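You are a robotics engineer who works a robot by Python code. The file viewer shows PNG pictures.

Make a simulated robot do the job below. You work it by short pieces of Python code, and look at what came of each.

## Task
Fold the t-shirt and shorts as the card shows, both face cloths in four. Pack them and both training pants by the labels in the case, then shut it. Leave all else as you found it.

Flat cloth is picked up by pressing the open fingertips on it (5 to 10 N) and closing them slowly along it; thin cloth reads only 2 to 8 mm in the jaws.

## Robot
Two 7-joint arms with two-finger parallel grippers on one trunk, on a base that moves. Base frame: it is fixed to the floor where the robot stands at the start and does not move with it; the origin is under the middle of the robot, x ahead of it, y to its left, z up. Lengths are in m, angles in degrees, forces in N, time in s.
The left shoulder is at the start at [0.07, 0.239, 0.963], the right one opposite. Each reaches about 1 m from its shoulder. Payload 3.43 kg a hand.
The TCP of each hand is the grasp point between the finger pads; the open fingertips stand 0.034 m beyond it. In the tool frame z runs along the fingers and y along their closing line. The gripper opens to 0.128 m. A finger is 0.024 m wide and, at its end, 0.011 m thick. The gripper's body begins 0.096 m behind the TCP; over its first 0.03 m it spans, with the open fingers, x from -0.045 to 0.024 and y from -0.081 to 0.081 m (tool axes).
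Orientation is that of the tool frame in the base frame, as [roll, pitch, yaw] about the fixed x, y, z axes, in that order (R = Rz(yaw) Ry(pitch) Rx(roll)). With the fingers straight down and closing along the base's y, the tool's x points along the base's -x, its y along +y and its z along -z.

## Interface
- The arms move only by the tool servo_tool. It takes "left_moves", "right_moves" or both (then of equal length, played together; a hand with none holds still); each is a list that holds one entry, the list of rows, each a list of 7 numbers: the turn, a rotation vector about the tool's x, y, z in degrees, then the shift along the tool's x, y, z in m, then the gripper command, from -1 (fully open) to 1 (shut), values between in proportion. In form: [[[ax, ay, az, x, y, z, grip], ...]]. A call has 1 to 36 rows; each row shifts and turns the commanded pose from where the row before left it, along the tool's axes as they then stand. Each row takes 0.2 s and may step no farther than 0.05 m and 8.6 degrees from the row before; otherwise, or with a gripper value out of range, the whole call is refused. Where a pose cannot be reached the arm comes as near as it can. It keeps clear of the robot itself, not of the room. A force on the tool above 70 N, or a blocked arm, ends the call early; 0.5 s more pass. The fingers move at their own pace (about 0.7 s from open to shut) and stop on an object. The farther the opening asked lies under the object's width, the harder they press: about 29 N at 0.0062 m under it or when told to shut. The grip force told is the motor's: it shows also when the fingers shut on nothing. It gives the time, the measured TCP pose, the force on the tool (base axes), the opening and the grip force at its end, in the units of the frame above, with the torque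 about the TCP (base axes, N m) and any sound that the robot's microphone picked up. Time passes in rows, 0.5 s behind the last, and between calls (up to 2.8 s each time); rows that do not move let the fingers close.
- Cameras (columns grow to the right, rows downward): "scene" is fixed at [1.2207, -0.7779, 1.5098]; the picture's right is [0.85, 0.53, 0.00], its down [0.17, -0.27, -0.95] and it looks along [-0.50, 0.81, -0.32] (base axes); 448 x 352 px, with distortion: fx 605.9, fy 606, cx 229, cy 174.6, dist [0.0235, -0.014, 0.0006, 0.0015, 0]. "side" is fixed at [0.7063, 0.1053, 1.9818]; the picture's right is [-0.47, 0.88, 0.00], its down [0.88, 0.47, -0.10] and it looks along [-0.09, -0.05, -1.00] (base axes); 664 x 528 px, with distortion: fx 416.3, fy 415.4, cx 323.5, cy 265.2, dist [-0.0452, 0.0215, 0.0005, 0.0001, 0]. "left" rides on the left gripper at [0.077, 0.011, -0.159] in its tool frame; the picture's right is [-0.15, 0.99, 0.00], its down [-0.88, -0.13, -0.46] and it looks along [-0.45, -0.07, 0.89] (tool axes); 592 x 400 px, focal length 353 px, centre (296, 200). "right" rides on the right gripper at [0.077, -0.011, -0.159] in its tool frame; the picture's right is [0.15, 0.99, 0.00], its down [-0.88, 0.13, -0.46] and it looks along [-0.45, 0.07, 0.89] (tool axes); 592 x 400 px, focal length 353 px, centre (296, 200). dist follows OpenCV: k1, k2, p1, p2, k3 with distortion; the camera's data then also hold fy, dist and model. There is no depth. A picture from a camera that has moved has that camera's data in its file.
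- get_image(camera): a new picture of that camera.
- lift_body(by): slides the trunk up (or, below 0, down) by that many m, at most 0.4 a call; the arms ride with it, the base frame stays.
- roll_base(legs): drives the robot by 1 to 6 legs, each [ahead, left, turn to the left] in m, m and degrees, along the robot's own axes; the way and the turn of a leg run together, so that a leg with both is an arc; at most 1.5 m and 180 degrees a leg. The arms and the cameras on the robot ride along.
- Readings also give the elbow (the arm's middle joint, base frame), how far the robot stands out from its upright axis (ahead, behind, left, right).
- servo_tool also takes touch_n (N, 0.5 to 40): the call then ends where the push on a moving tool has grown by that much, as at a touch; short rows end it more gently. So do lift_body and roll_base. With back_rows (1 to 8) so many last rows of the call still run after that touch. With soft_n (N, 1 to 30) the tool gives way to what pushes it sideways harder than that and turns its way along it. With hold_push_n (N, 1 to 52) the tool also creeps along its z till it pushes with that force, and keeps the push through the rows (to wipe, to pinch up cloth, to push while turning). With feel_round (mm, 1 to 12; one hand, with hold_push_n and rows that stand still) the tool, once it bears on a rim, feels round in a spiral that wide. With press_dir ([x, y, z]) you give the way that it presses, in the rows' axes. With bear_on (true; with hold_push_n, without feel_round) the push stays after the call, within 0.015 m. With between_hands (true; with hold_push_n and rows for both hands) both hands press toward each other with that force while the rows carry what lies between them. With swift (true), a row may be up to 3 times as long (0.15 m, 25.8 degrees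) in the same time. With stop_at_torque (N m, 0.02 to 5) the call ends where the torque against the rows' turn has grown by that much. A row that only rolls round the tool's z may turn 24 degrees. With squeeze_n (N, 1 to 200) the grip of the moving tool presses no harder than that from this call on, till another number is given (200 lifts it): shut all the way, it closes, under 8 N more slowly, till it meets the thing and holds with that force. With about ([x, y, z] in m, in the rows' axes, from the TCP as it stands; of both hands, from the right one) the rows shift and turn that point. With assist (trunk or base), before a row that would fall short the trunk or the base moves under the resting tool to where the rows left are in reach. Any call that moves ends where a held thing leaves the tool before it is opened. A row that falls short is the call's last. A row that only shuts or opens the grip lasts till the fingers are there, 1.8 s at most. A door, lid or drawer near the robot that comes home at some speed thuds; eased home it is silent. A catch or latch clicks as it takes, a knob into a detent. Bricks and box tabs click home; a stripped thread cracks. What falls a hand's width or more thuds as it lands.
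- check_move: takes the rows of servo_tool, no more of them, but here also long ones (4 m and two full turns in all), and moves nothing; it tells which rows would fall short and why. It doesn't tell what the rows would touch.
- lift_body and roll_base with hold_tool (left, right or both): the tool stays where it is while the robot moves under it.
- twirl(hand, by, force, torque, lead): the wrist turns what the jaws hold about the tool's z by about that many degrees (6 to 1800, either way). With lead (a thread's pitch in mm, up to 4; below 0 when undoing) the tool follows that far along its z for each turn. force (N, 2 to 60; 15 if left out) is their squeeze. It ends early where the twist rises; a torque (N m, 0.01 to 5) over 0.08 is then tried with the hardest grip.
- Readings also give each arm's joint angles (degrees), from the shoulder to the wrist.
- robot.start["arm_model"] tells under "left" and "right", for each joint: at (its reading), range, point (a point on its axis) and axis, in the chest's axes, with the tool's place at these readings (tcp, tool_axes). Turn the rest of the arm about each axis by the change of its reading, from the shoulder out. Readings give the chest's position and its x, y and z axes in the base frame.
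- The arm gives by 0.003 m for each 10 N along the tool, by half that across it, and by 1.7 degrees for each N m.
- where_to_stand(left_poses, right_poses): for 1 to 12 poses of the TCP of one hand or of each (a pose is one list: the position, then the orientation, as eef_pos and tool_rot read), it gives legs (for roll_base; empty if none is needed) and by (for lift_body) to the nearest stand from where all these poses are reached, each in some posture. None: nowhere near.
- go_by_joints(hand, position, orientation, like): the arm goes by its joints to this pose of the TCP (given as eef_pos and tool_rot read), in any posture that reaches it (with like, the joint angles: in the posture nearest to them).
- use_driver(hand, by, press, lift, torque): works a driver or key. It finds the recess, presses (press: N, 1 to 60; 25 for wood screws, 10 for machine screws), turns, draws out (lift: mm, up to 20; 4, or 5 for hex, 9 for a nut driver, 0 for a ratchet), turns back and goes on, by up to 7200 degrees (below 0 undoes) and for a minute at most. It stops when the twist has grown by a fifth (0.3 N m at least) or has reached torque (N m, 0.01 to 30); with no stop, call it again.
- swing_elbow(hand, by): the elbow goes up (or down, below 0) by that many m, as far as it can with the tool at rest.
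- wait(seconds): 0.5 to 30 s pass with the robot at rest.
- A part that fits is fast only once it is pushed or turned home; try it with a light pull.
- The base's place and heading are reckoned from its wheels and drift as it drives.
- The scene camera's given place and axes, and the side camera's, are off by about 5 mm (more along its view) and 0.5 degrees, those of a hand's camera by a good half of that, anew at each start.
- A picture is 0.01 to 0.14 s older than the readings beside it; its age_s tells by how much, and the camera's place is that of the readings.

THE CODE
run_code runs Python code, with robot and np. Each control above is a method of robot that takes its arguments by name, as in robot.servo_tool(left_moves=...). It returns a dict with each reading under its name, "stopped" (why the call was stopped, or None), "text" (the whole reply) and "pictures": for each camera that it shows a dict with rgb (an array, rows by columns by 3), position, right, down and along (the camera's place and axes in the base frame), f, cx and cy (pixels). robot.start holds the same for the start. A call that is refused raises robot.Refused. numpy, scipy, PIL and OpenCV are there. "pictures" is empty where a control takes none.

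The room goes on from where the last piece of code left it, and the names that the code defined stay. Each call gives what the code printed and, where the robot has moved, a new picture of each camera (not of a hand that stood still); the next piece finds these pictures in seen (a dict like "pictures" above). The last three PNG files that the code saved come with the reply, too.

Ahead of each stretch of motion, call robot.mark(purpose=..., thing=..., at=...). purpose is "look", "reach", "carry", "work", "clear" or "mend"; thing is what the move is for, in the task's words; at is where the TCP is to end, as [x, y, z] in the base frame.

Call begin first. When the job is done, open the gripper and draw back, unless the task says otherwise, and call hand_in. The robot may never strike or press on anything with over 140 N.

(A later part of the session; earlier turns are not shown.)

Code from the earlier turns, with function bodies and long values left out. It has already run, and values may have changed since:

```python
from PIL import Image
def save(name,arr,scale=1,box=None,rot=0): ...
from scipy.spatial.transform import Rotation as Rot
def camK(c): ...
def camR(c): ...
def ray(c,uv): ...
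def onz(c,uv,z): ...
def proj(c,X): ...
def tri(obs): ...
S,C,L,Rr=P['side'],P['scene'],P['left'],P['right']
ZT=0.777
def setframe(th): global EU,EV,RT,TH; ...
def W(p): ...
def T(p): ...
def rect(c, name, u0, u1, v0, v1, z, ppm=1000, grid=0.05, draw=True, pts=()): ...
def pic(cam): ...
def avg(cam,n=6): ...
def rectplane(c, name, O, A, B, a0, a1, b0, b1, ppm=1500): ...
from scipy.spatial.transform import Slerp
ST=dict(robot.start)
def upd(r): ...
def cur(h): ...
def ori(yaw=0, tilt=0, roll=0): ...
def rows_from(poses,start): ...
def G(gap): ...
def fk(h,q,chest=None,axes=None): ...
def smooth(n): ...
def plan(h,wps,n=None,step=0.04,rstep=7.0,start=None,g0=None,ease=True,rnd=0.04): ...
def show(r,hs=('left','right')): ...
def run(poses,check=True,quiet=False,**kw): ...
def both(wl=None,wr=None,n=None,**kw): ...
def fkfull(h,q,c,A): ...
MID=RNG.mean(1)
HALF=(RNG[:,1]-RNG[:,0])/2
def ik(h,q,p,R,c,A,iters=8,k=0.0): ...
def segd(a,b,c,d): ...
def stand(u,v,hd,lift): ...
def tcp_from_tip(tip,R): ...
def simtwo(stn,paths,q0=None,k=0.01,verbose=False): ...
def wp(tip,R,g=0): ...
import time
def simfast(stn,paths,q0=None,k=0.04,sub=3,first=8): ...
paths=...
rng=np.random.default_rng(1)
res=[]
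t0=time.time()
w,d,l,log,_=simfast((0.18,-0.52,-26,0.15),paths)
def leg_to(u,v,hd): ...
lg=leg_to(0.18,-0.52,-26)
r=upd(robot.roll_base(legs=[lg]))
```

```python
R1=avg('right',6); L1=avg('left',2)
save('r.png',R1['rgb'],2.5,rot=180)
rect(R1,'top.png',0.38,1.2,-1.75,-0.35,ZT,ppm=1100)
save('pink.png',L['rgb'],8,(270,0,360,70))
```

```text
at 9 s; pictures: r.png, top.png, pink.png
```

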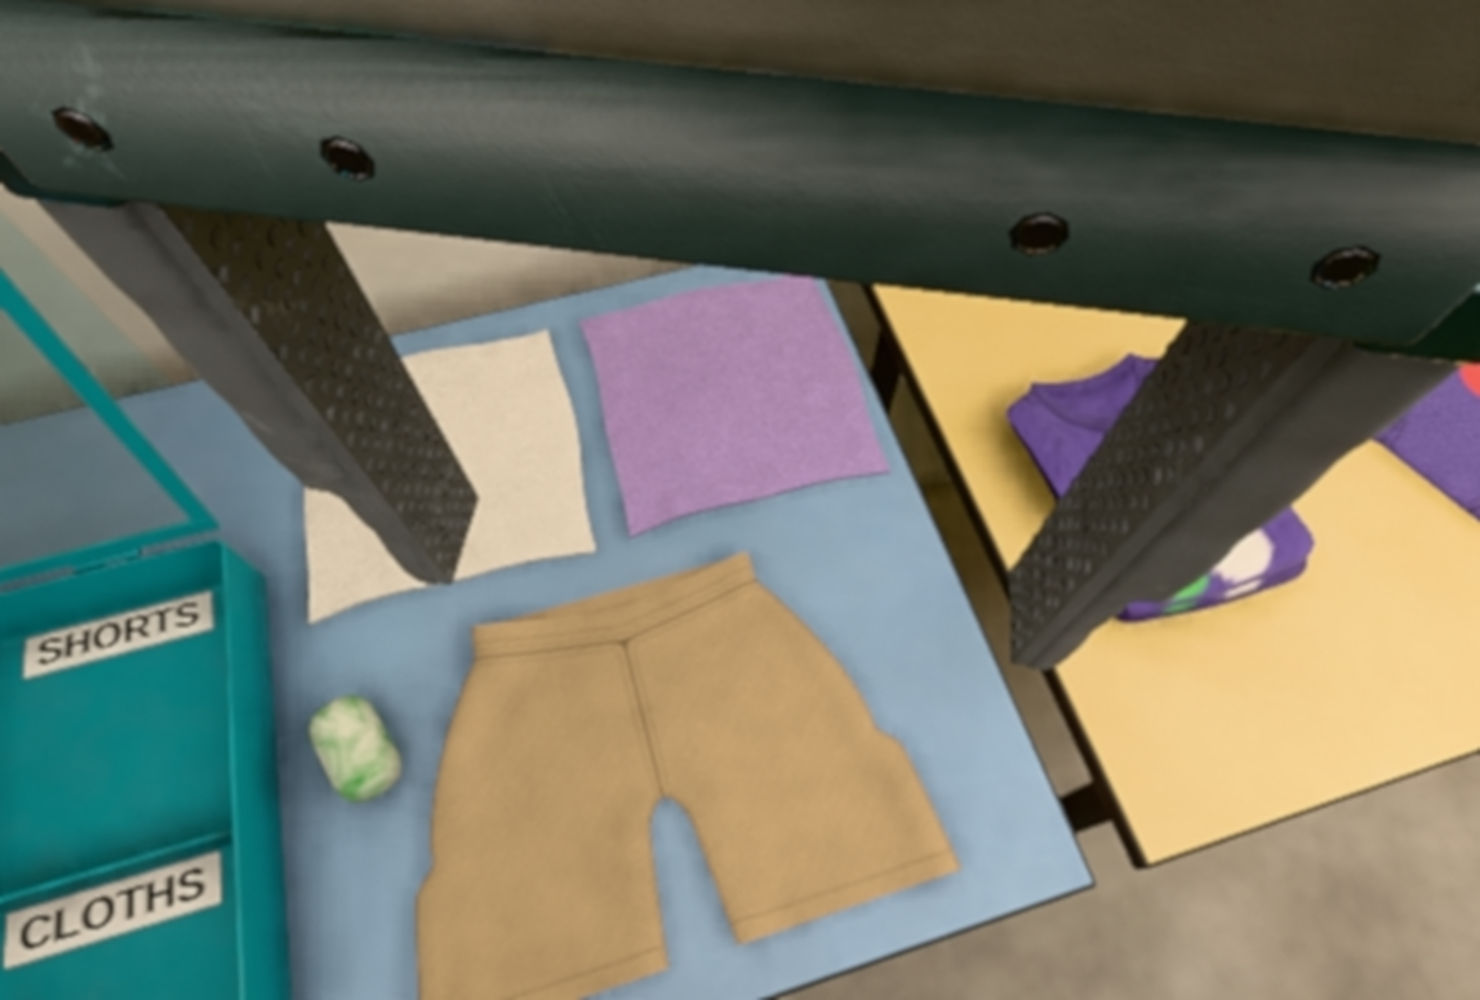

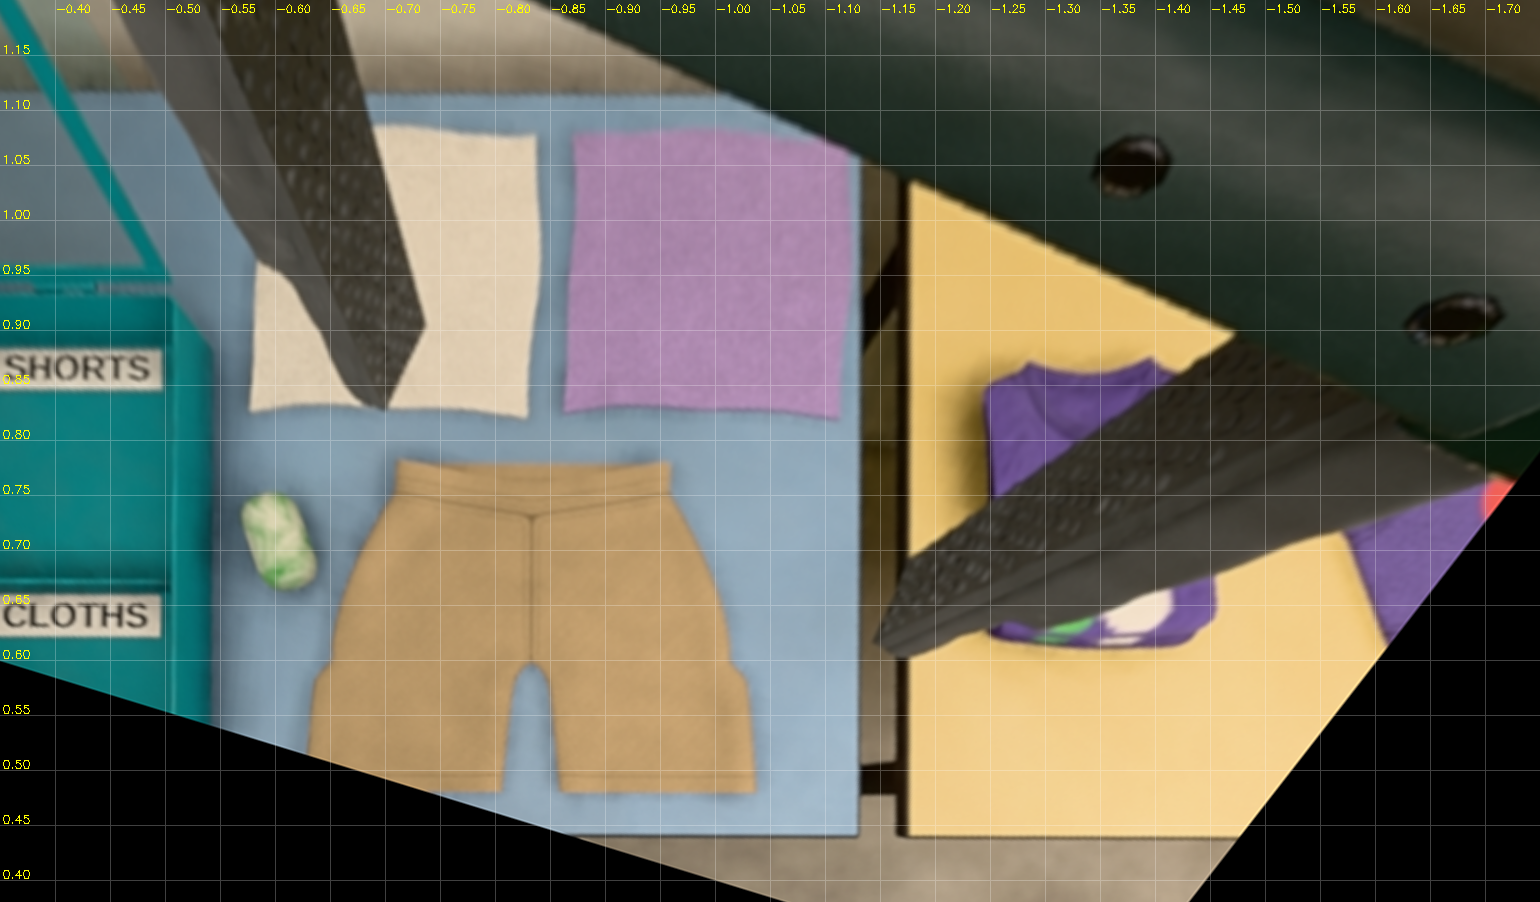

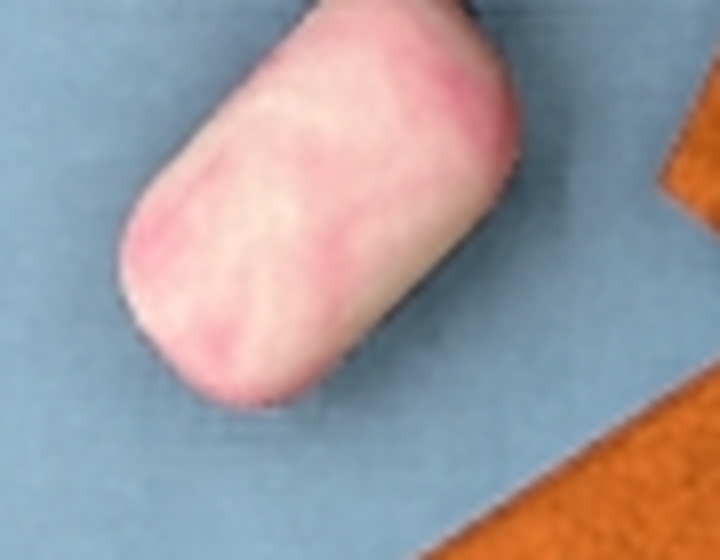

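```python
def predict(poses,k=0.025):
    c=np.array(ST['chest position']);A=np.array(ST['chest axes']).T
    q={h:np.array(ST[h+'_joint angles']) for h in('left','right')}
    n=len(list(poses.values())[0]); out={h:[] for h in q}; dmin=9
    for i in range(n):
        PT={}
        for h in q:
            if h in poses: q[h],e,er,pts=ik(h,q[h],poses[h][i][0],poses[h][i][1],c,A,k=k); tp=poses[h][i][0]
            else: tp,_,pts,_=fkfull(h,q[h],c,A); e=0
            PT[h]=[pts[1],pts[3],pts[5],tp]; out[h].append(np.r_[T(pts[3]),T(pts[5]),e,np.abs((q[h]-MID)/HALF).max()])
        dmin=min([dmin]+[segd(PT['left'][a],PT['left'][a+1],PT['right'][b],PT['right'][b+1]) for a in range(3) for b in range(3)])
    for h in poses:
        o=np.array(out[h]); print(h,'n',n,'elbow min',np.round(o[:,:3].min(0),2),'max',np.round(o[:,:3].max(0),2),'wrist max',np.round(o[:,3:6].max(0),2),'err %.3f lim %.2f'%(o[:,6].max(),o[:,7].max()),'q',np.round(q[h]))
    print('arms apart %.2f'%dmin)
g=G(0.055)
ps=both([([0.74,-0.66,1.22],ori(-40,20),-0.5),wp([0.745,-0.95,0.87],ori(-90,0),g)],
        [([0.52,-0.99,1.15],ori(-55,0),-0.5),wp([0.52,-1.024,0.87],ori(-90,0),g)],rnd=0.12,step=0.04)
predict(ps)
robot.mark(purpose='reach',thing='shorts',at=list(W([0.52,-1.024,0.81])))
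r=run(ps)
def views(u0,u1,v0,v1,z=None,ppm=2000,hs=('left','right'),pts=(),n=2):
    out={}
    for h in hs:
        c=avg(h,n); out[h]=c; rect(c,h+'_top.png',u0,u1,v0,v1,ZT if z is None else z,ppm=ppm,pts=pts)
    return out
V1=views(0.42,0.9,-1.2,-0.75)
```

```text
left n 22 elbow min [ 0.57 -0.62  1.14] max [ 0.72 -0.15  1.41] wrist max [ 0.75 -0.44  1.53] err 0.000 lim 0.90 q [ 94. -11. -94.  45.  96. -89.  -9.]
right n 22 elbow min [ 0.22 -1.18  1.2 ] max [ 0.24 -0.98  1.47] wrist max [ 0.55 -0.89  1.57] err 0.000 lim 0.90 q [ 110.   53. -113.  116.  -82.   79.  -56.]
arms apart 0.24
t 15.3 stopped None
left T [ 0.7455 -0.9499  0.9046] rot [-179.9, -0.1, 114.6] F [0.1 0.2 0. ] gap 0.054 gf 0.0 elb [ 0.65 -0.62  1.17] q [99.2, -11.4, -107.3, 45.3, 110.0, -83.1, -10.3]
right T [ 0.5194 -1.0241  0.9043] rot [-179.9, 0.0, 114.6] F [0. 0. 0.] gap 0.0551 gf 0.0 elb [ 0.23 -1.17  1.24] q [118.6, 50.7, -124.2, 116.8, -78.8, 72.3, -56.5]
  > left joints allow a turn about the tool's z of: [160.0, -190.0]
  > right joints allow a turn about the tool's z of: [230.0, -110.0]
at 15 s; pictures: scene, right, left, side, left_top.png, right_top.png
```

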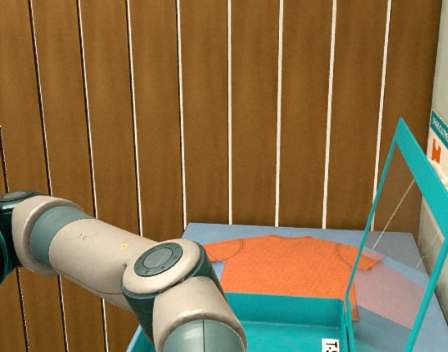

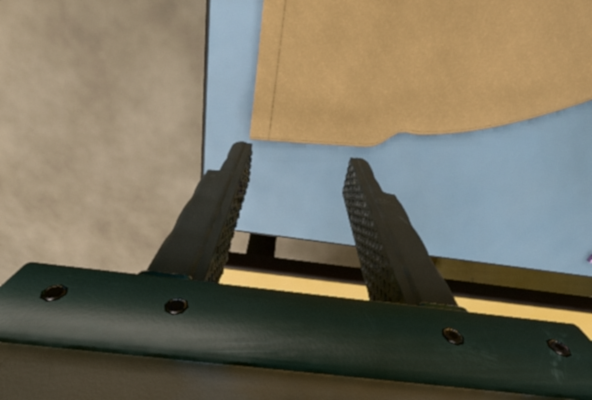

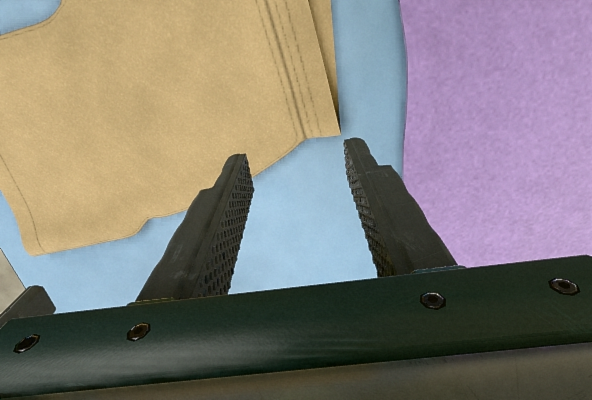

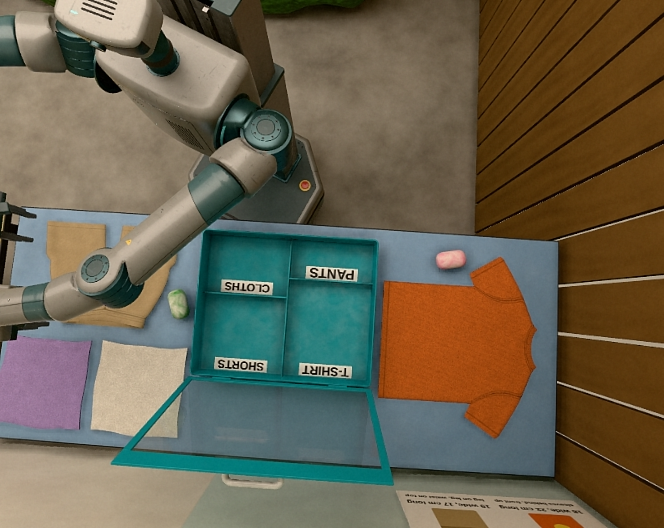

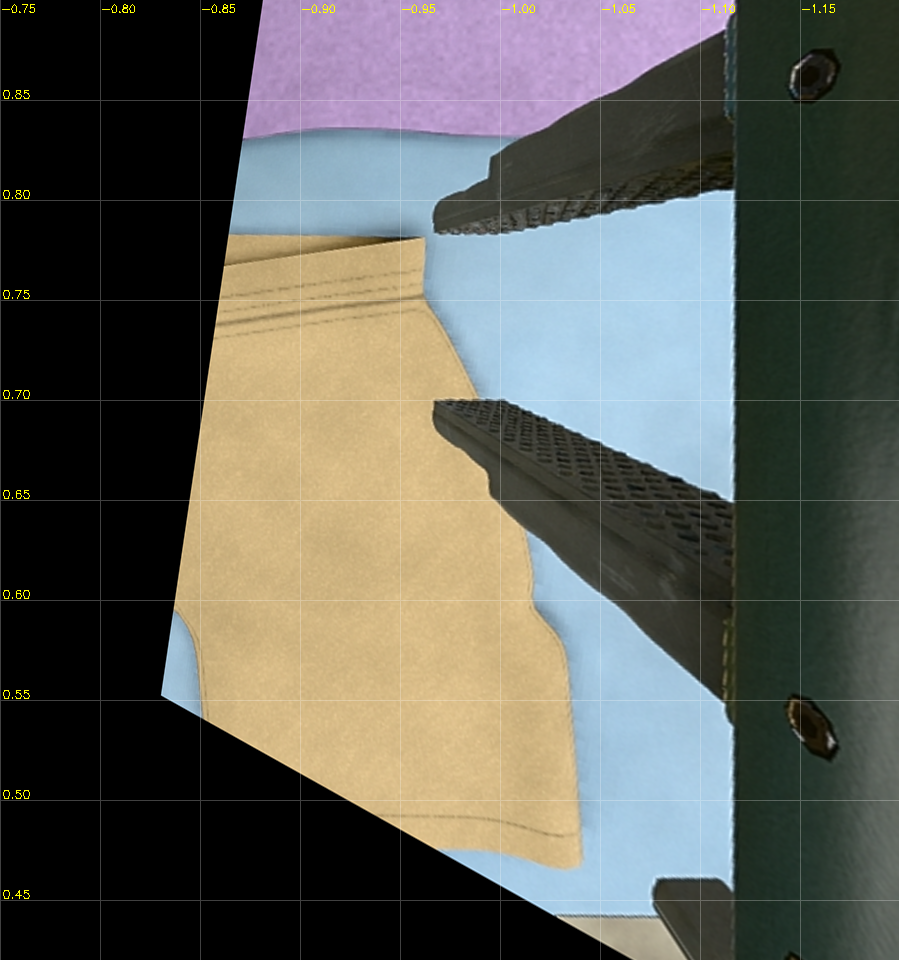

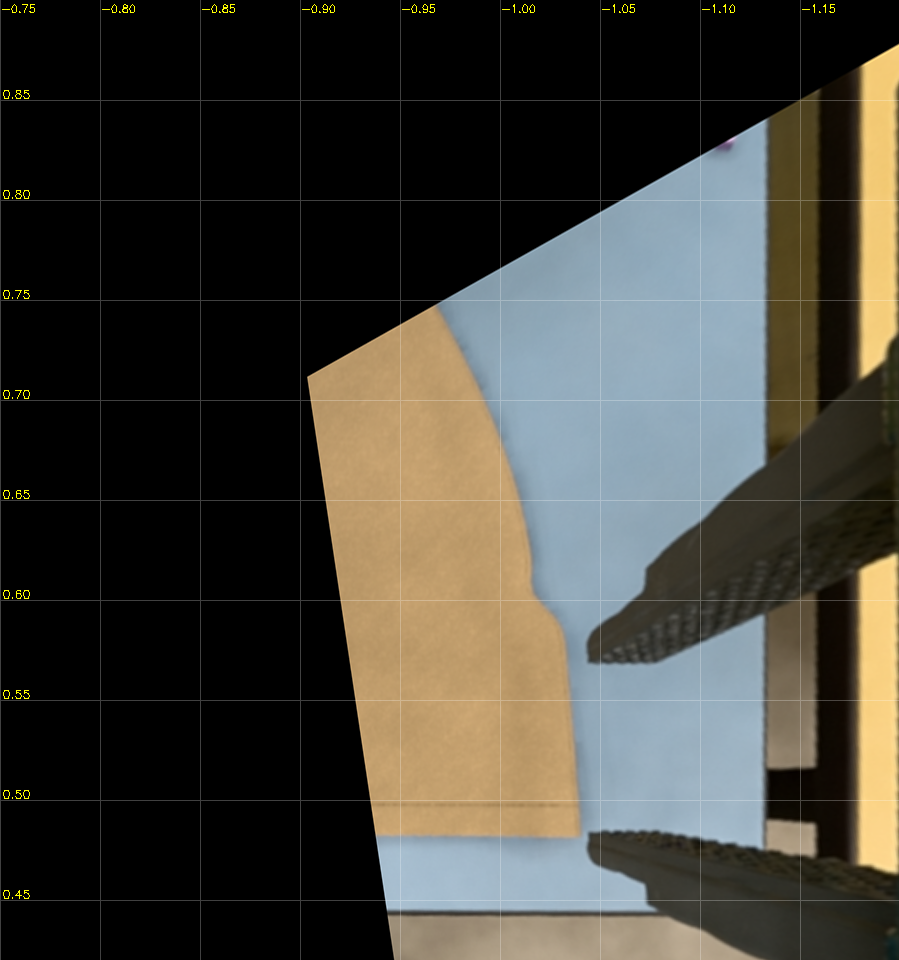

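```python
g=G(0.055)
robot.mark(purpose='reach',thing='shorts',at=list(W([0.522,-1.024,0.813])))
r=run(both([([0.742,-0.953,0.835],ori(-90),g)],[([0.522,-1.024,0.835],ori(-90),g)],n=3),quiet=True)
r=run(both([([0.742,-0.953,0.803],ori(-90),g)],[([0.522,-1.024,0.803],ori(-90),g)],n=8,ease=False),touch_n=4)
```

```text
t 18.4 stopped stopped in row 7 (left hand): the force on the tool changed by as much as was asked; the commanded pose now lies on the row's line, as far along as the tool got
left T [ 0.7423 -0.953   0.8177] rot [-180.0, -0.1, 114.6] F [0.  0.  1.6] gap 0.054 gf 0.0 elb [ 0.65 -0.63  1.12] q [92.3, -12.7, -110.3, 43.7, 106.8, -77.4, -10.3]
right T [ 0.5221 -1.0244  0.8173] rot [-179.8, -0.1, 114.6] F [ 0.5 -0.2  1.7] gap 0.0551 gf 0.0 elb [ 0.25 -1.18  1.18] q [106.9, 50.4, -123.1, 115.6, -88.6, 67.6, -53.8]
  > left joints allow a turn about the tool's z of: [160.0, -190.0]
  > right joints allow a turn about the tool's z of: [220.0, -110.0]
  > stopped in row 7 (left hand): the force on the tool changed by as much as was asked; the commanded pose now lies on the row's line, as far along as the tool got
at 18 s; pictures: scene, right, left, side
```

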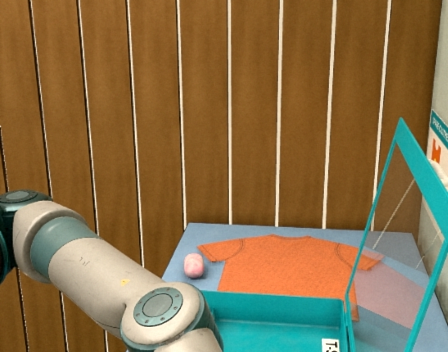

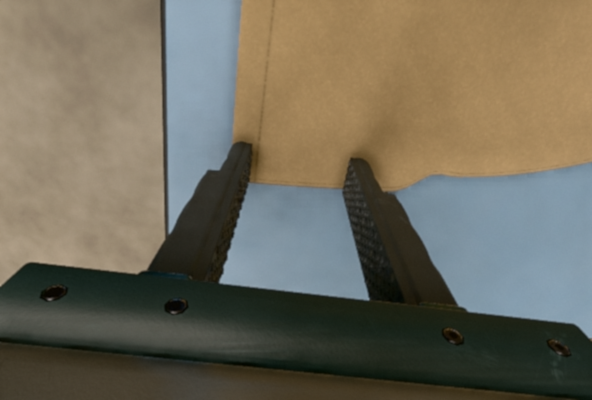

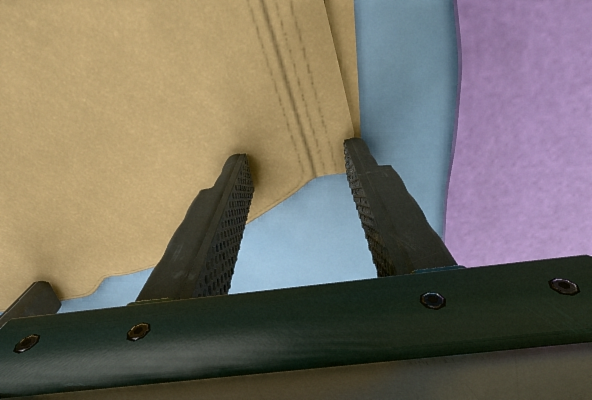

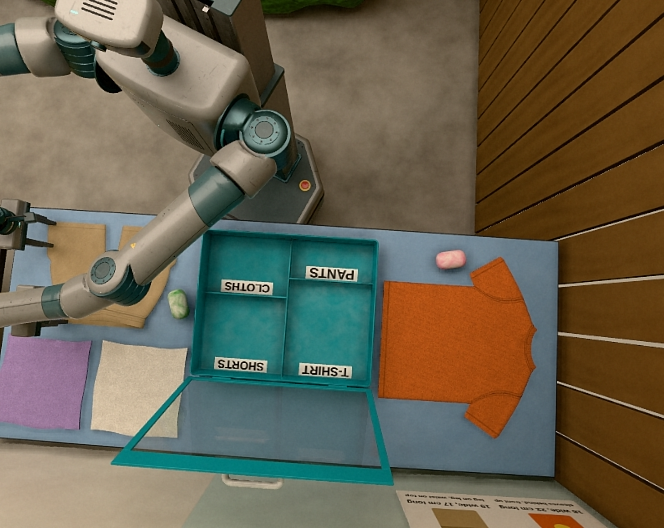

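```python
def pinch(shifts,gap0,push=7,n=9,pre=2,post=3,**kw):
    ps={}
    for h,d in shifts.items():
        p,R=cur(h); d=W(d); L_=[(p,R,G(gap0))]*pre
        for i in range(1,n+1): L_.append((p+d*i/n,R,G(gap0*(1-i/n))))
        L_+=[(p+d,R,1.0)]*post; ps[h]=L_
    return run(ps,hold_push_n=push,**kw)
robot.mark(purpose='work',thing='shorts',at=list(W([0.542,-1.024,0.815])))
r=pinch({'left':[-0.018,0,0],'right':[0.018,0,0]},0.055)
def zoom(hs=('left','right'),box=(150,40,450,290),s=3):
    ims=[np.array(Image.fromarray(avg(h,2)['rgb']).crop(box).resize((int((box[2]-box[0])*s),int((box[3]-box[1])*s)),Image.LANCZOS).rotate(180)) for h in hs]
    Image.fromarray(np.hstack(ims)).save('zoom.png')
zoom()
```

```text
t 21.3 stopped None
left T [ 0.7244 -0.9526  0.817 ] rot [179.5, 0.2, 114.4] F [2.7 0.8 6.3] gap 0.0089 gf 14.9 elb [ 0.66 -0.63  1.12] q [92.9, -11.7, -110.1, 49.3, 105.5, -76.1, -5.9]
right T [ 0.539  -1.0234  0.8169] rot [179.9, -0.1, 114.6] F [-1.9  0.2  7.3] gap 0.0059 gf 6.0 elb [ 0.26 -1.18  1.18] q [105.9, 48.6, -122.2, 112.9, -87.9, 67.4, -54.6]
  > left joints allow a turn about the tool's z of: [160.0, -180.0]
  > right joints allow a turn about the tool's z of: [230.0, -110.0]
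at 21 s; pictures: scene, right, left, side, zoom.png
```

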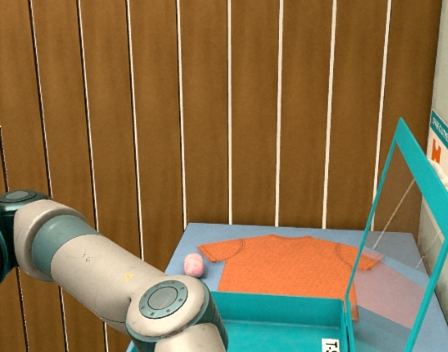

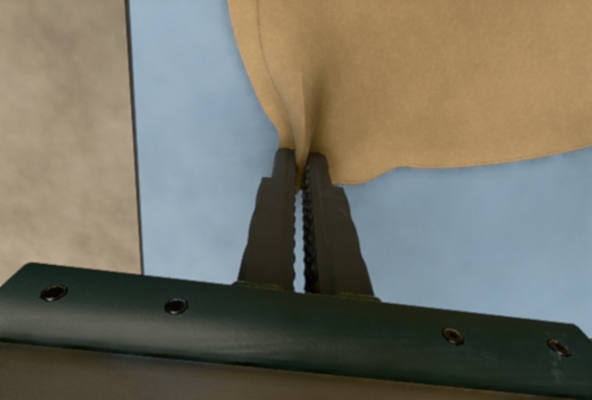

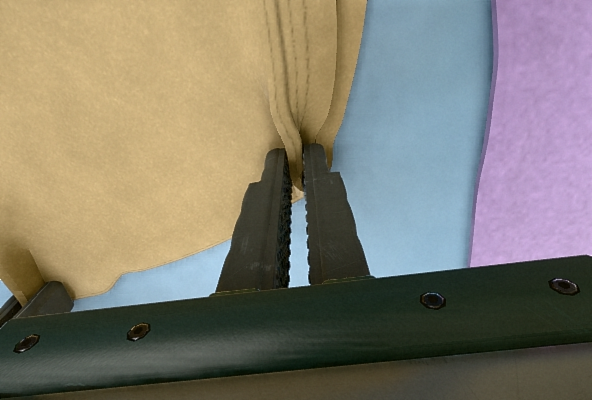

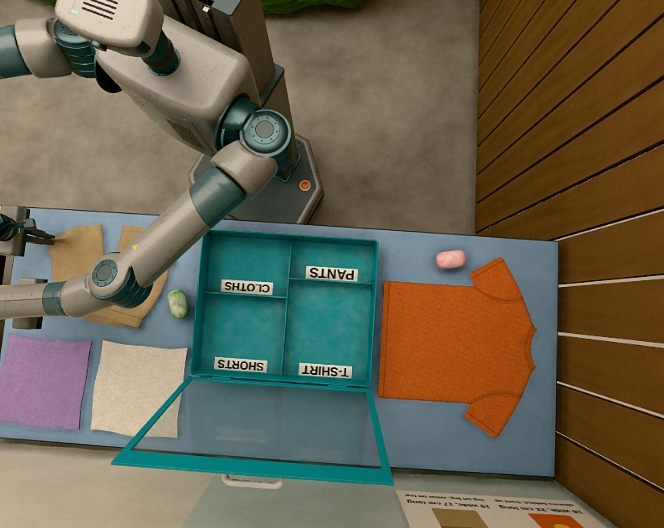

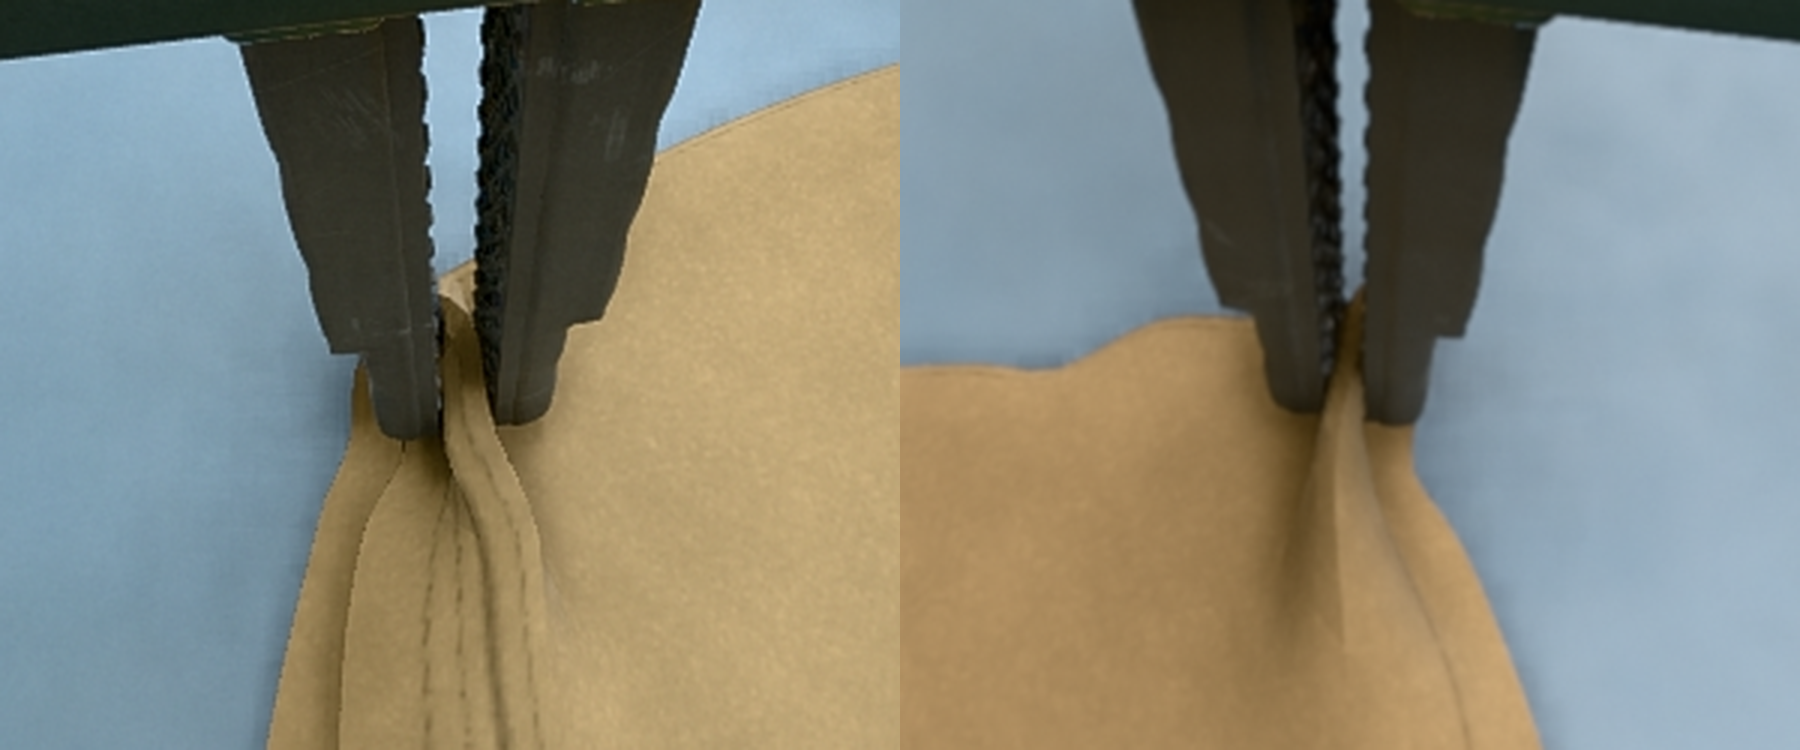

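```python
def tipof(h):
    p,R=cur(h); return T(p+0.034*R.as_matrix()[:,2])
def arc(h,end,height,R1,n,g=1.0,s0=0.0):
    a=tipof(h); b=np.array(end,float); R0=cur(h)[1]; sl=Slerp([0,1],Rot.concatenate([R0,R1])); out=[]
    for s in smooth(n):
        th=np.pi*s; f=(1-np.cos(th))/2; f=0.75*f+0.25*s
        p=a+(b-a)*f; p[2]+=height*np.sin(th)
        R=sl(min(1,max(0,(s-0.08)/0.92))); out.append((W(tcp_from_tip(p,R)),R,g))
    return out
ps={'left':arc('left',[0.724,-0.724,0.818],0.075,ori(-90,35),20),'right':arc('right',[0.539,-0.654,0.818],0.125,ori(-90,35),20)}
predict(ps)
print(robot.check_move(**{h+'_moves':[rows_from(v,cur(h))] for h,v in ps.items()})['text'])
```

```text
left n 20 elbow min [ 0.66 -0.62  1.05] max [ 0.76 -0.23  1.15] wrist max [ 0.72 -0.57  1.13] err 0.000 lim 0.86 q [ 79.  45. -88. 118.  74. -54.  11.]
right n 20 elbow min [ 0.26 -1.18  1.18] max [ 0.54 -0.78  1.29] wrist max [ 0.54 -0.5   1.19] err 0.000 lim 0.96 q [ 108.  -20. -114.  109.  -78.   92.    6.]
arms apart 0.18
every row is in reach
at 21 s; pictures: scene, side
```

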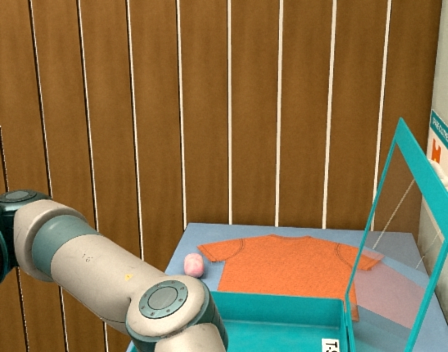

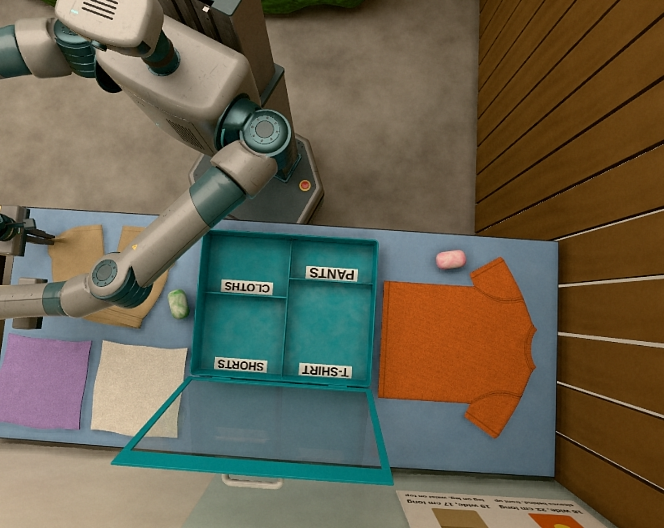

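```python
robot.mark(purpose='work',thing='shorts',at=list(ps['right'][-1][0]))
r=run({h:v[:13] for h,v in ps.items()})
```

```text
t 25.4 stopped None
left T [ 0.7242 -0.767   0.8994] rot [-179.9, 22.9, 114.6] F [-0.1 -0.8  0. ] gap 0.0044 gf 28.6 elb [ 0.76 -0.35  1.19] q [102.9, 28.8, -107.0, 107.4, 92.2, -54.2, 13.9]
right T [ 0.5411 -0.7311  0.9402] rot [-180.0, 23.1, 114.5] F [0.4 0.1 0. ] gap 0.0056 gf 5.7 elb [ 0.47 -0.92  1.32] q [120.6, 2.3, -111.2, 121.8, -74.0, 81.9, -6.1]
  > left joints allow a turn about the tool's z of: [180.0, -160.0]
  > right joints allow a turn about the tool's z of: [190.0, -170.0]
at 25 s; pictures: scene, right, left, side
```

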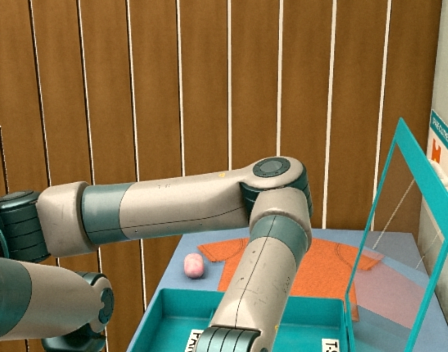

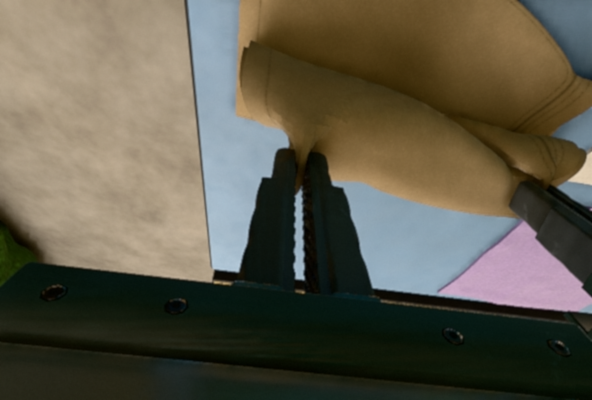

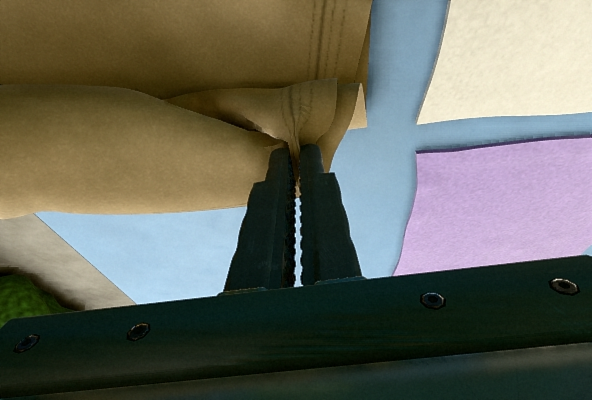

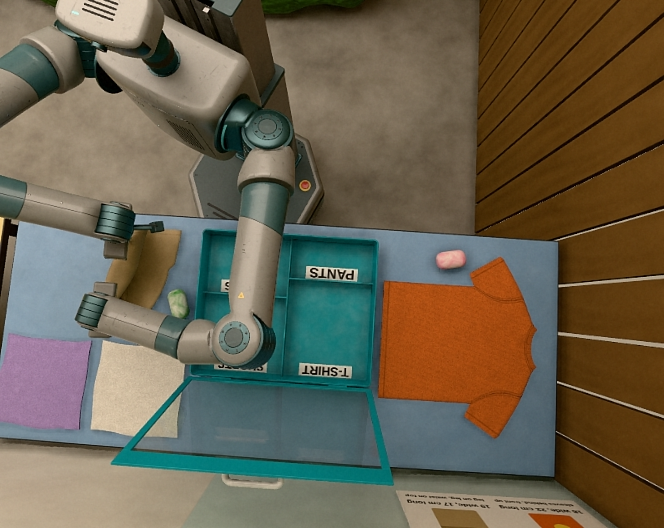

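```python
V2=views(0.42,0.9,-1.0,-0.55,z=0.785,ppm=1600)
zoom(box=(100,0,592,290),s=1.9)
print(robot.get_image(camera='right').keys())
```

```text
dict_keys(['stopped', 'text', 'taken', 'pictures'])
at 25 s; pictures: left_top.png, right_top.png, zoom.png
```

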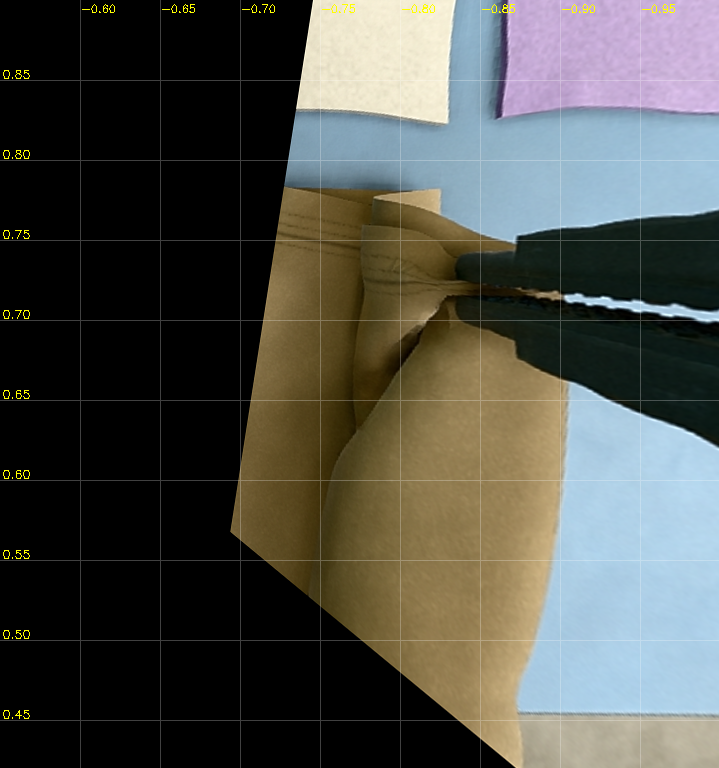

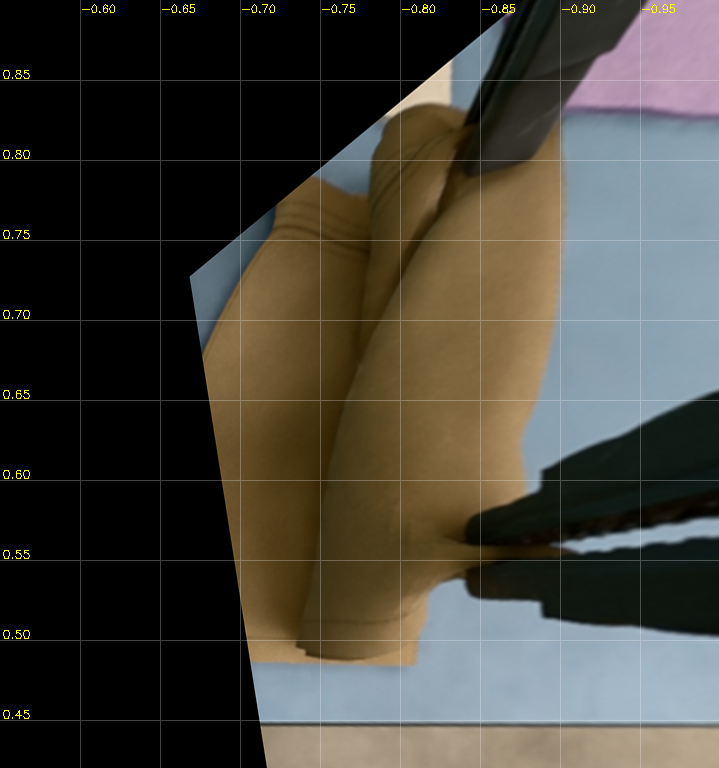

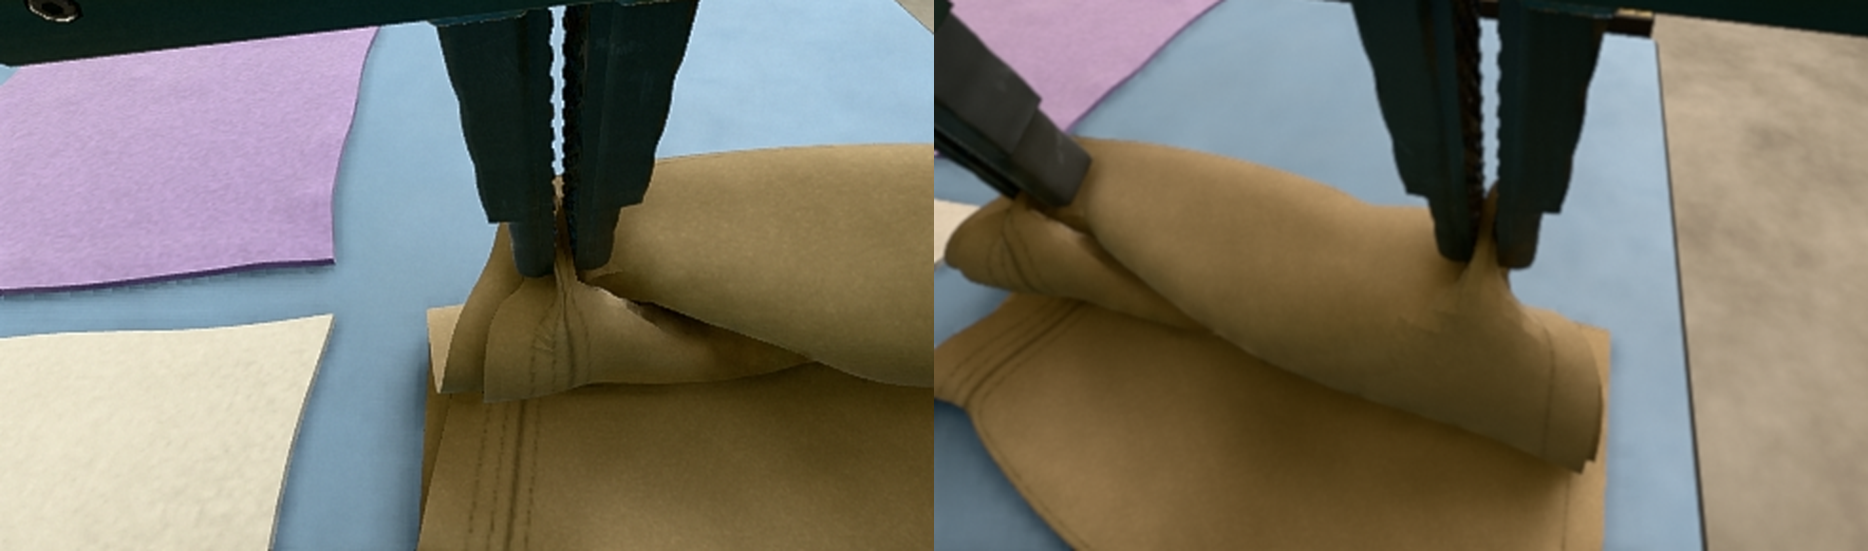

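```python
print(tipof('left'),tipof('right'))
def chk(ps): return robot.check_move(**{h+'_moves':[rows_from(v,cur(h))] for h,v in ps.items()})['text']
for t in(45,52,58):
    ps=both([wp([0.724,-0.745,0.828],ori(-90,t),1)],[wp([0.539,-0.675,0.832],ori(-90,t),1)],step=0.02,rstep=5)
    predict(ps); print(t,chk(ps))
```

```text
[ 0.7242 -0.7802  0.8681] [ 0.5411 -0.7445  0.9089]
left n 7 elbow min [ 0.74 -0.33  1.08] max [ 0.76 -0.22  1.18] wrist max [ 0.72 -0.55  1.11] err 0.000 lim 0.72 q [ 84.  46. -98. 119.  70. -37.  15.]
right n 7 elbow min [ 0.48 -0.91  1.23] max [ 0.54 -0.76  1.32] wrist max [ 0.54 -0.49  1.15] err 0.006 lim 1.00 q [ 110.  -23. -118.  107.  -75.   96.    6.]
arms apart 0.18
45 every row is in reach
left n 7 elbow min [ 0.74 -0.33  1.06] max [ 0.76 -0.2   1.18] wrist max [ 0.72 -0.53  1.11] err 0.000 lim 0.72 q [ 80.  49. -97. 119.  65. -29.  15.]
right n 7 elbow min [ 0.48 -0.91  1.19] max [ 0.55 -0.76  1.32] wrist max [ 0.55 -0.48  1.14] err 0.020 lim 1.00 q [ 105.  -23. -118.  104.  -76.  106.    7.]
arms apart 0.17
52 every row is in reach
left n 9 elbow min [ 0.72 -0.33  1.03] max [ 0.76 -0.18  1.18] wrist max [ 0.72 -0.52  1.11] err 0.000 lim 0.72 q [ 75.  51. -94. 119.  62. -23.  14.]
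right n 9 elbow min [ 0.48 -0.91  1.15] max [ 0.56 -0.75  1.32] wrist max [ 0.56 -0.47  1.15] err 0.025 lim 1.00 q [  98.  -23. -117.  101.  -79.  115.    9.]
arms apart 0.16
58 right hand would fall short: row 8, 9 (row 8: joint 2, 6 at its end (1 is at the shoulder); short by 0.004 m and 1.0 degrees; no clear posture reaches the last pose from here; it does with the base 0.0 m ahead and 0.1 to the left; it does with the tool turned by [7.0, 9.0, -9.0] degrees about the base axes; with assist the robot looks for a place from which the rows are in reach)
at 25 s; pictures: scene, side
```

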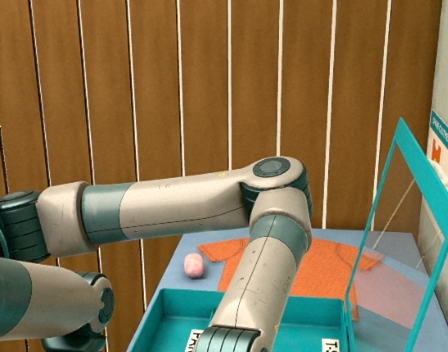

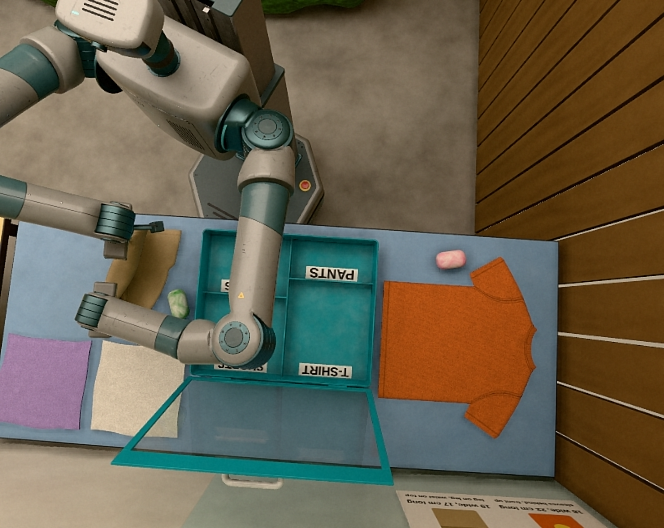

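```python
ps=both([wp([0.724,-0.745,0.832],ori(-90,50),1)],[wp([0.539,-0.675,0.835],ori(-90,50),1)],step=0.02,rstep=5)
robot.mark(purpose='work',thing='shorts',at=list(ps['right'][-1][0]))
r=run(ps)
zoom(box=(0,0,592,290),s=1.6)
```

```text
t 28.1 stopped None
left T [ 0.7237 -0.7181  0.8532] rot [179.9, 50.2, 114.1] F [-2.1 -0.  -1.6] gap 0.0044 gf 28.7 elb [ 0.74 -0.21  1.09] q [87.7, 47.6, -105.6, 119.6, 64.8, -26.7, 19.0]
right T [ 0.5396 -0.648   0.8559] rot [179.6, 50.5, 114.3] F [ 3.5 -0.4  1.4] gap 0.0044 gf 29.0 elb [ 0.55 -0.76  1.18] q [101.8, -23.7, -114.8, 104.6, -78.8, 108.9, 8.6]
  > left joints allow a turn about the tool's z of: [310.0, -170.0]
  > right joints allow a turn about the tool's z of: [160.0, -180.0]
at 28 s; pictures: scene, right, left, side, zoom.png
```

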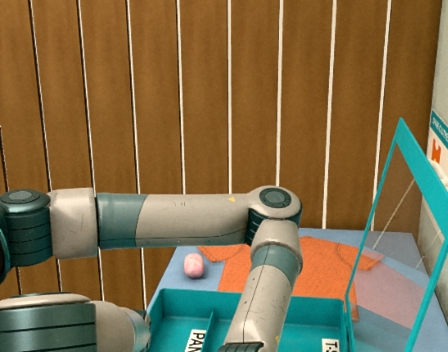

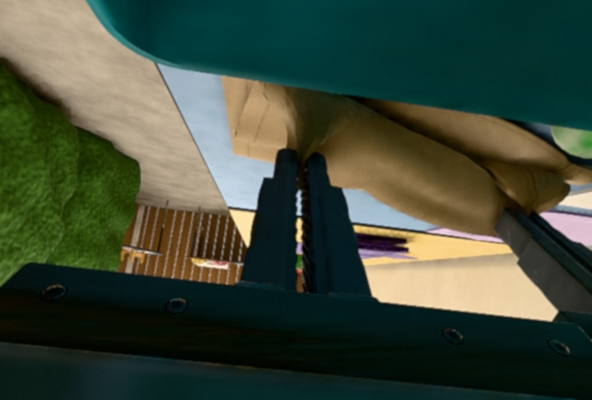

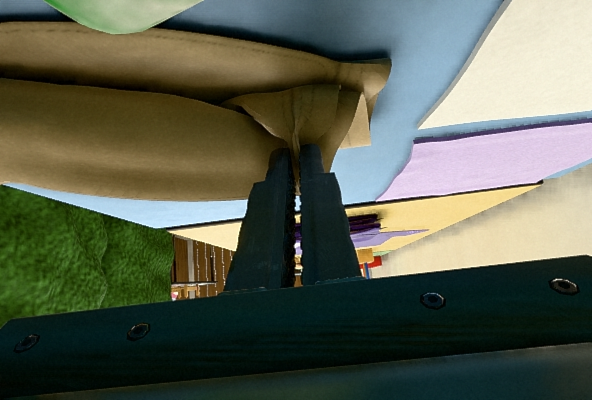

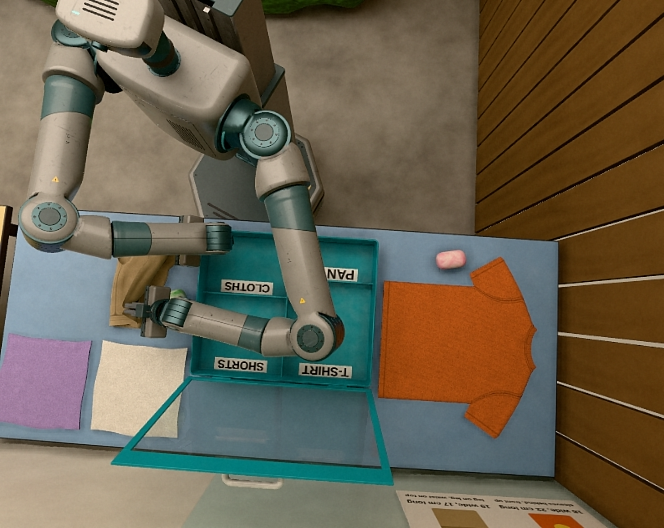

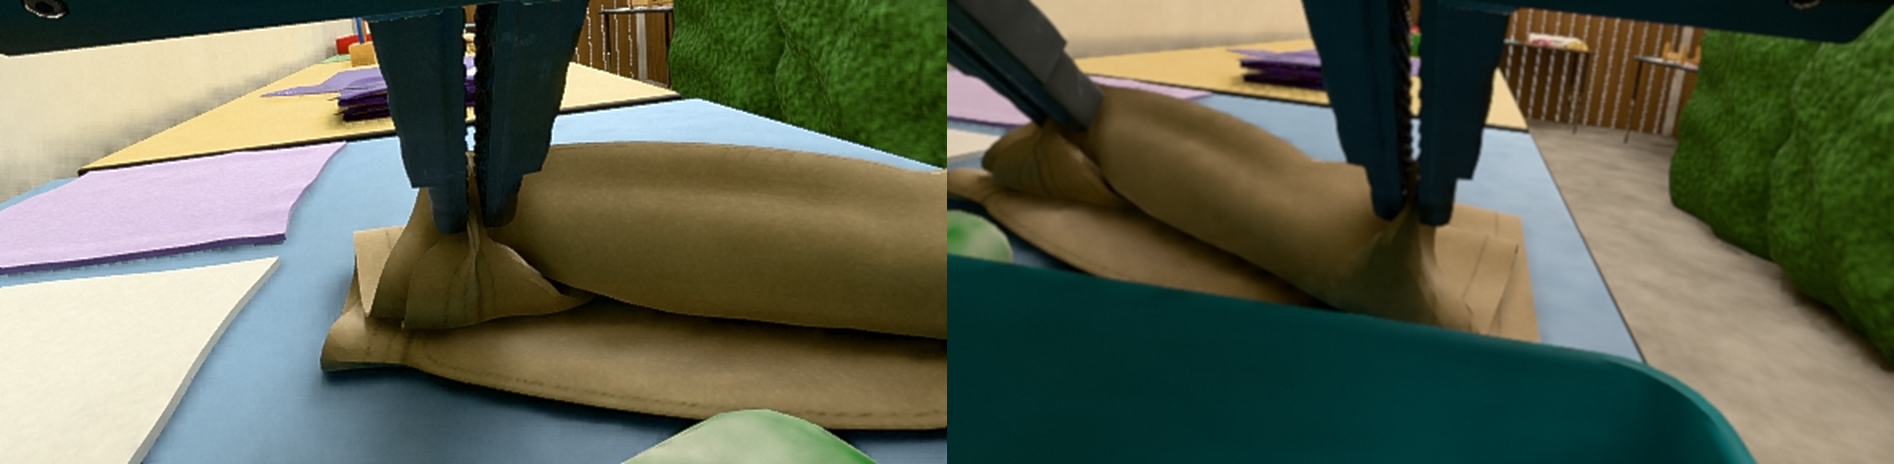

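```python
g=G(0.05)
ps=both([wp([0.730,-0.738,0.834],ori(-90,50),G(0.03)),wp([0.735,-0.715,0.85],ori(-90,46),g),wp([0.745,-0.72,0.93],ori(-90,15),g)],
        [wp([0.533,-0.672,0.838],ori(-90,49),G(0.03)),wp([0.528,-0.655,0.856],ori(-90,43),g),wp([0.52,-0.70,0.95],ori(-90,10),g)],step=0.02,rstep=6,rnd=0.01)
# slow start: let the jaws open first
ps={h:[(cur(h)[0],cur(h)[1],G(0.015)),(cur(h)[0],cur(h)[1],G(0.03))]+[(p,R,min(gg,G(0.03))) for p,R,gg in v] for h,v in ps.items()}
predict(ps)
robot.mark(purpose='clear',thing='shorts',at=list(ps['right'][-1][0]))
r=run(ps)
V2=views(0.42,0.9,-1.0,-0.55,z=0.79,ppm=1600)
```

```text
left n 11 elbow min [ 0.74 -0.31  1.09] max [ 0.75 -0.19  1.2 ] wrist max [ 0.75 -0.53  1.19] err 0.000 lim 0.71 q [104.  33. -97. 106.  99. -72.   7.]
right n 11 elbow min [ 0.47 -0.98  1.18] max [ 0.55 -0.76  1.27] wrist max [ 0.54 -0.47  1.22] err 0.004 lim 1.00 q [112.  10. -93. 124. -72.  89.  -3.]
arms apart 0.18
t 36.0 stopped None
left T [ 0.7463 -0.7112  0.9635] rot [-180.0, 15.1, 114.6] F [-0.1  0.  -1.2] gap 0.05 gf 0.1 elb [ 0.74 -0.32  1.25] q [112.2, 31.8, -108.8, 105.9, 105.0, -63.8, 5.4]
right T [ 0.5194 -0.6953  0.9835] rot [-179.9, 9.8, 114.2] F [-0.4  0.2 -0.3] gap 0.0503 gf 0.1 elb [ 0.47 -0.99  1.26] q [111.0, 10.1, -92.0, 124.6, -72.3, 89.6, -2.6]
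  > left joints allow a turn about the tool's z of: [180.0, -190.0]
  > right joints allow a turn about the tool's z of: [230.0, -170.0]
at 36 s; pictures: scene, right, left, side, left_top.png, right_top.png
```

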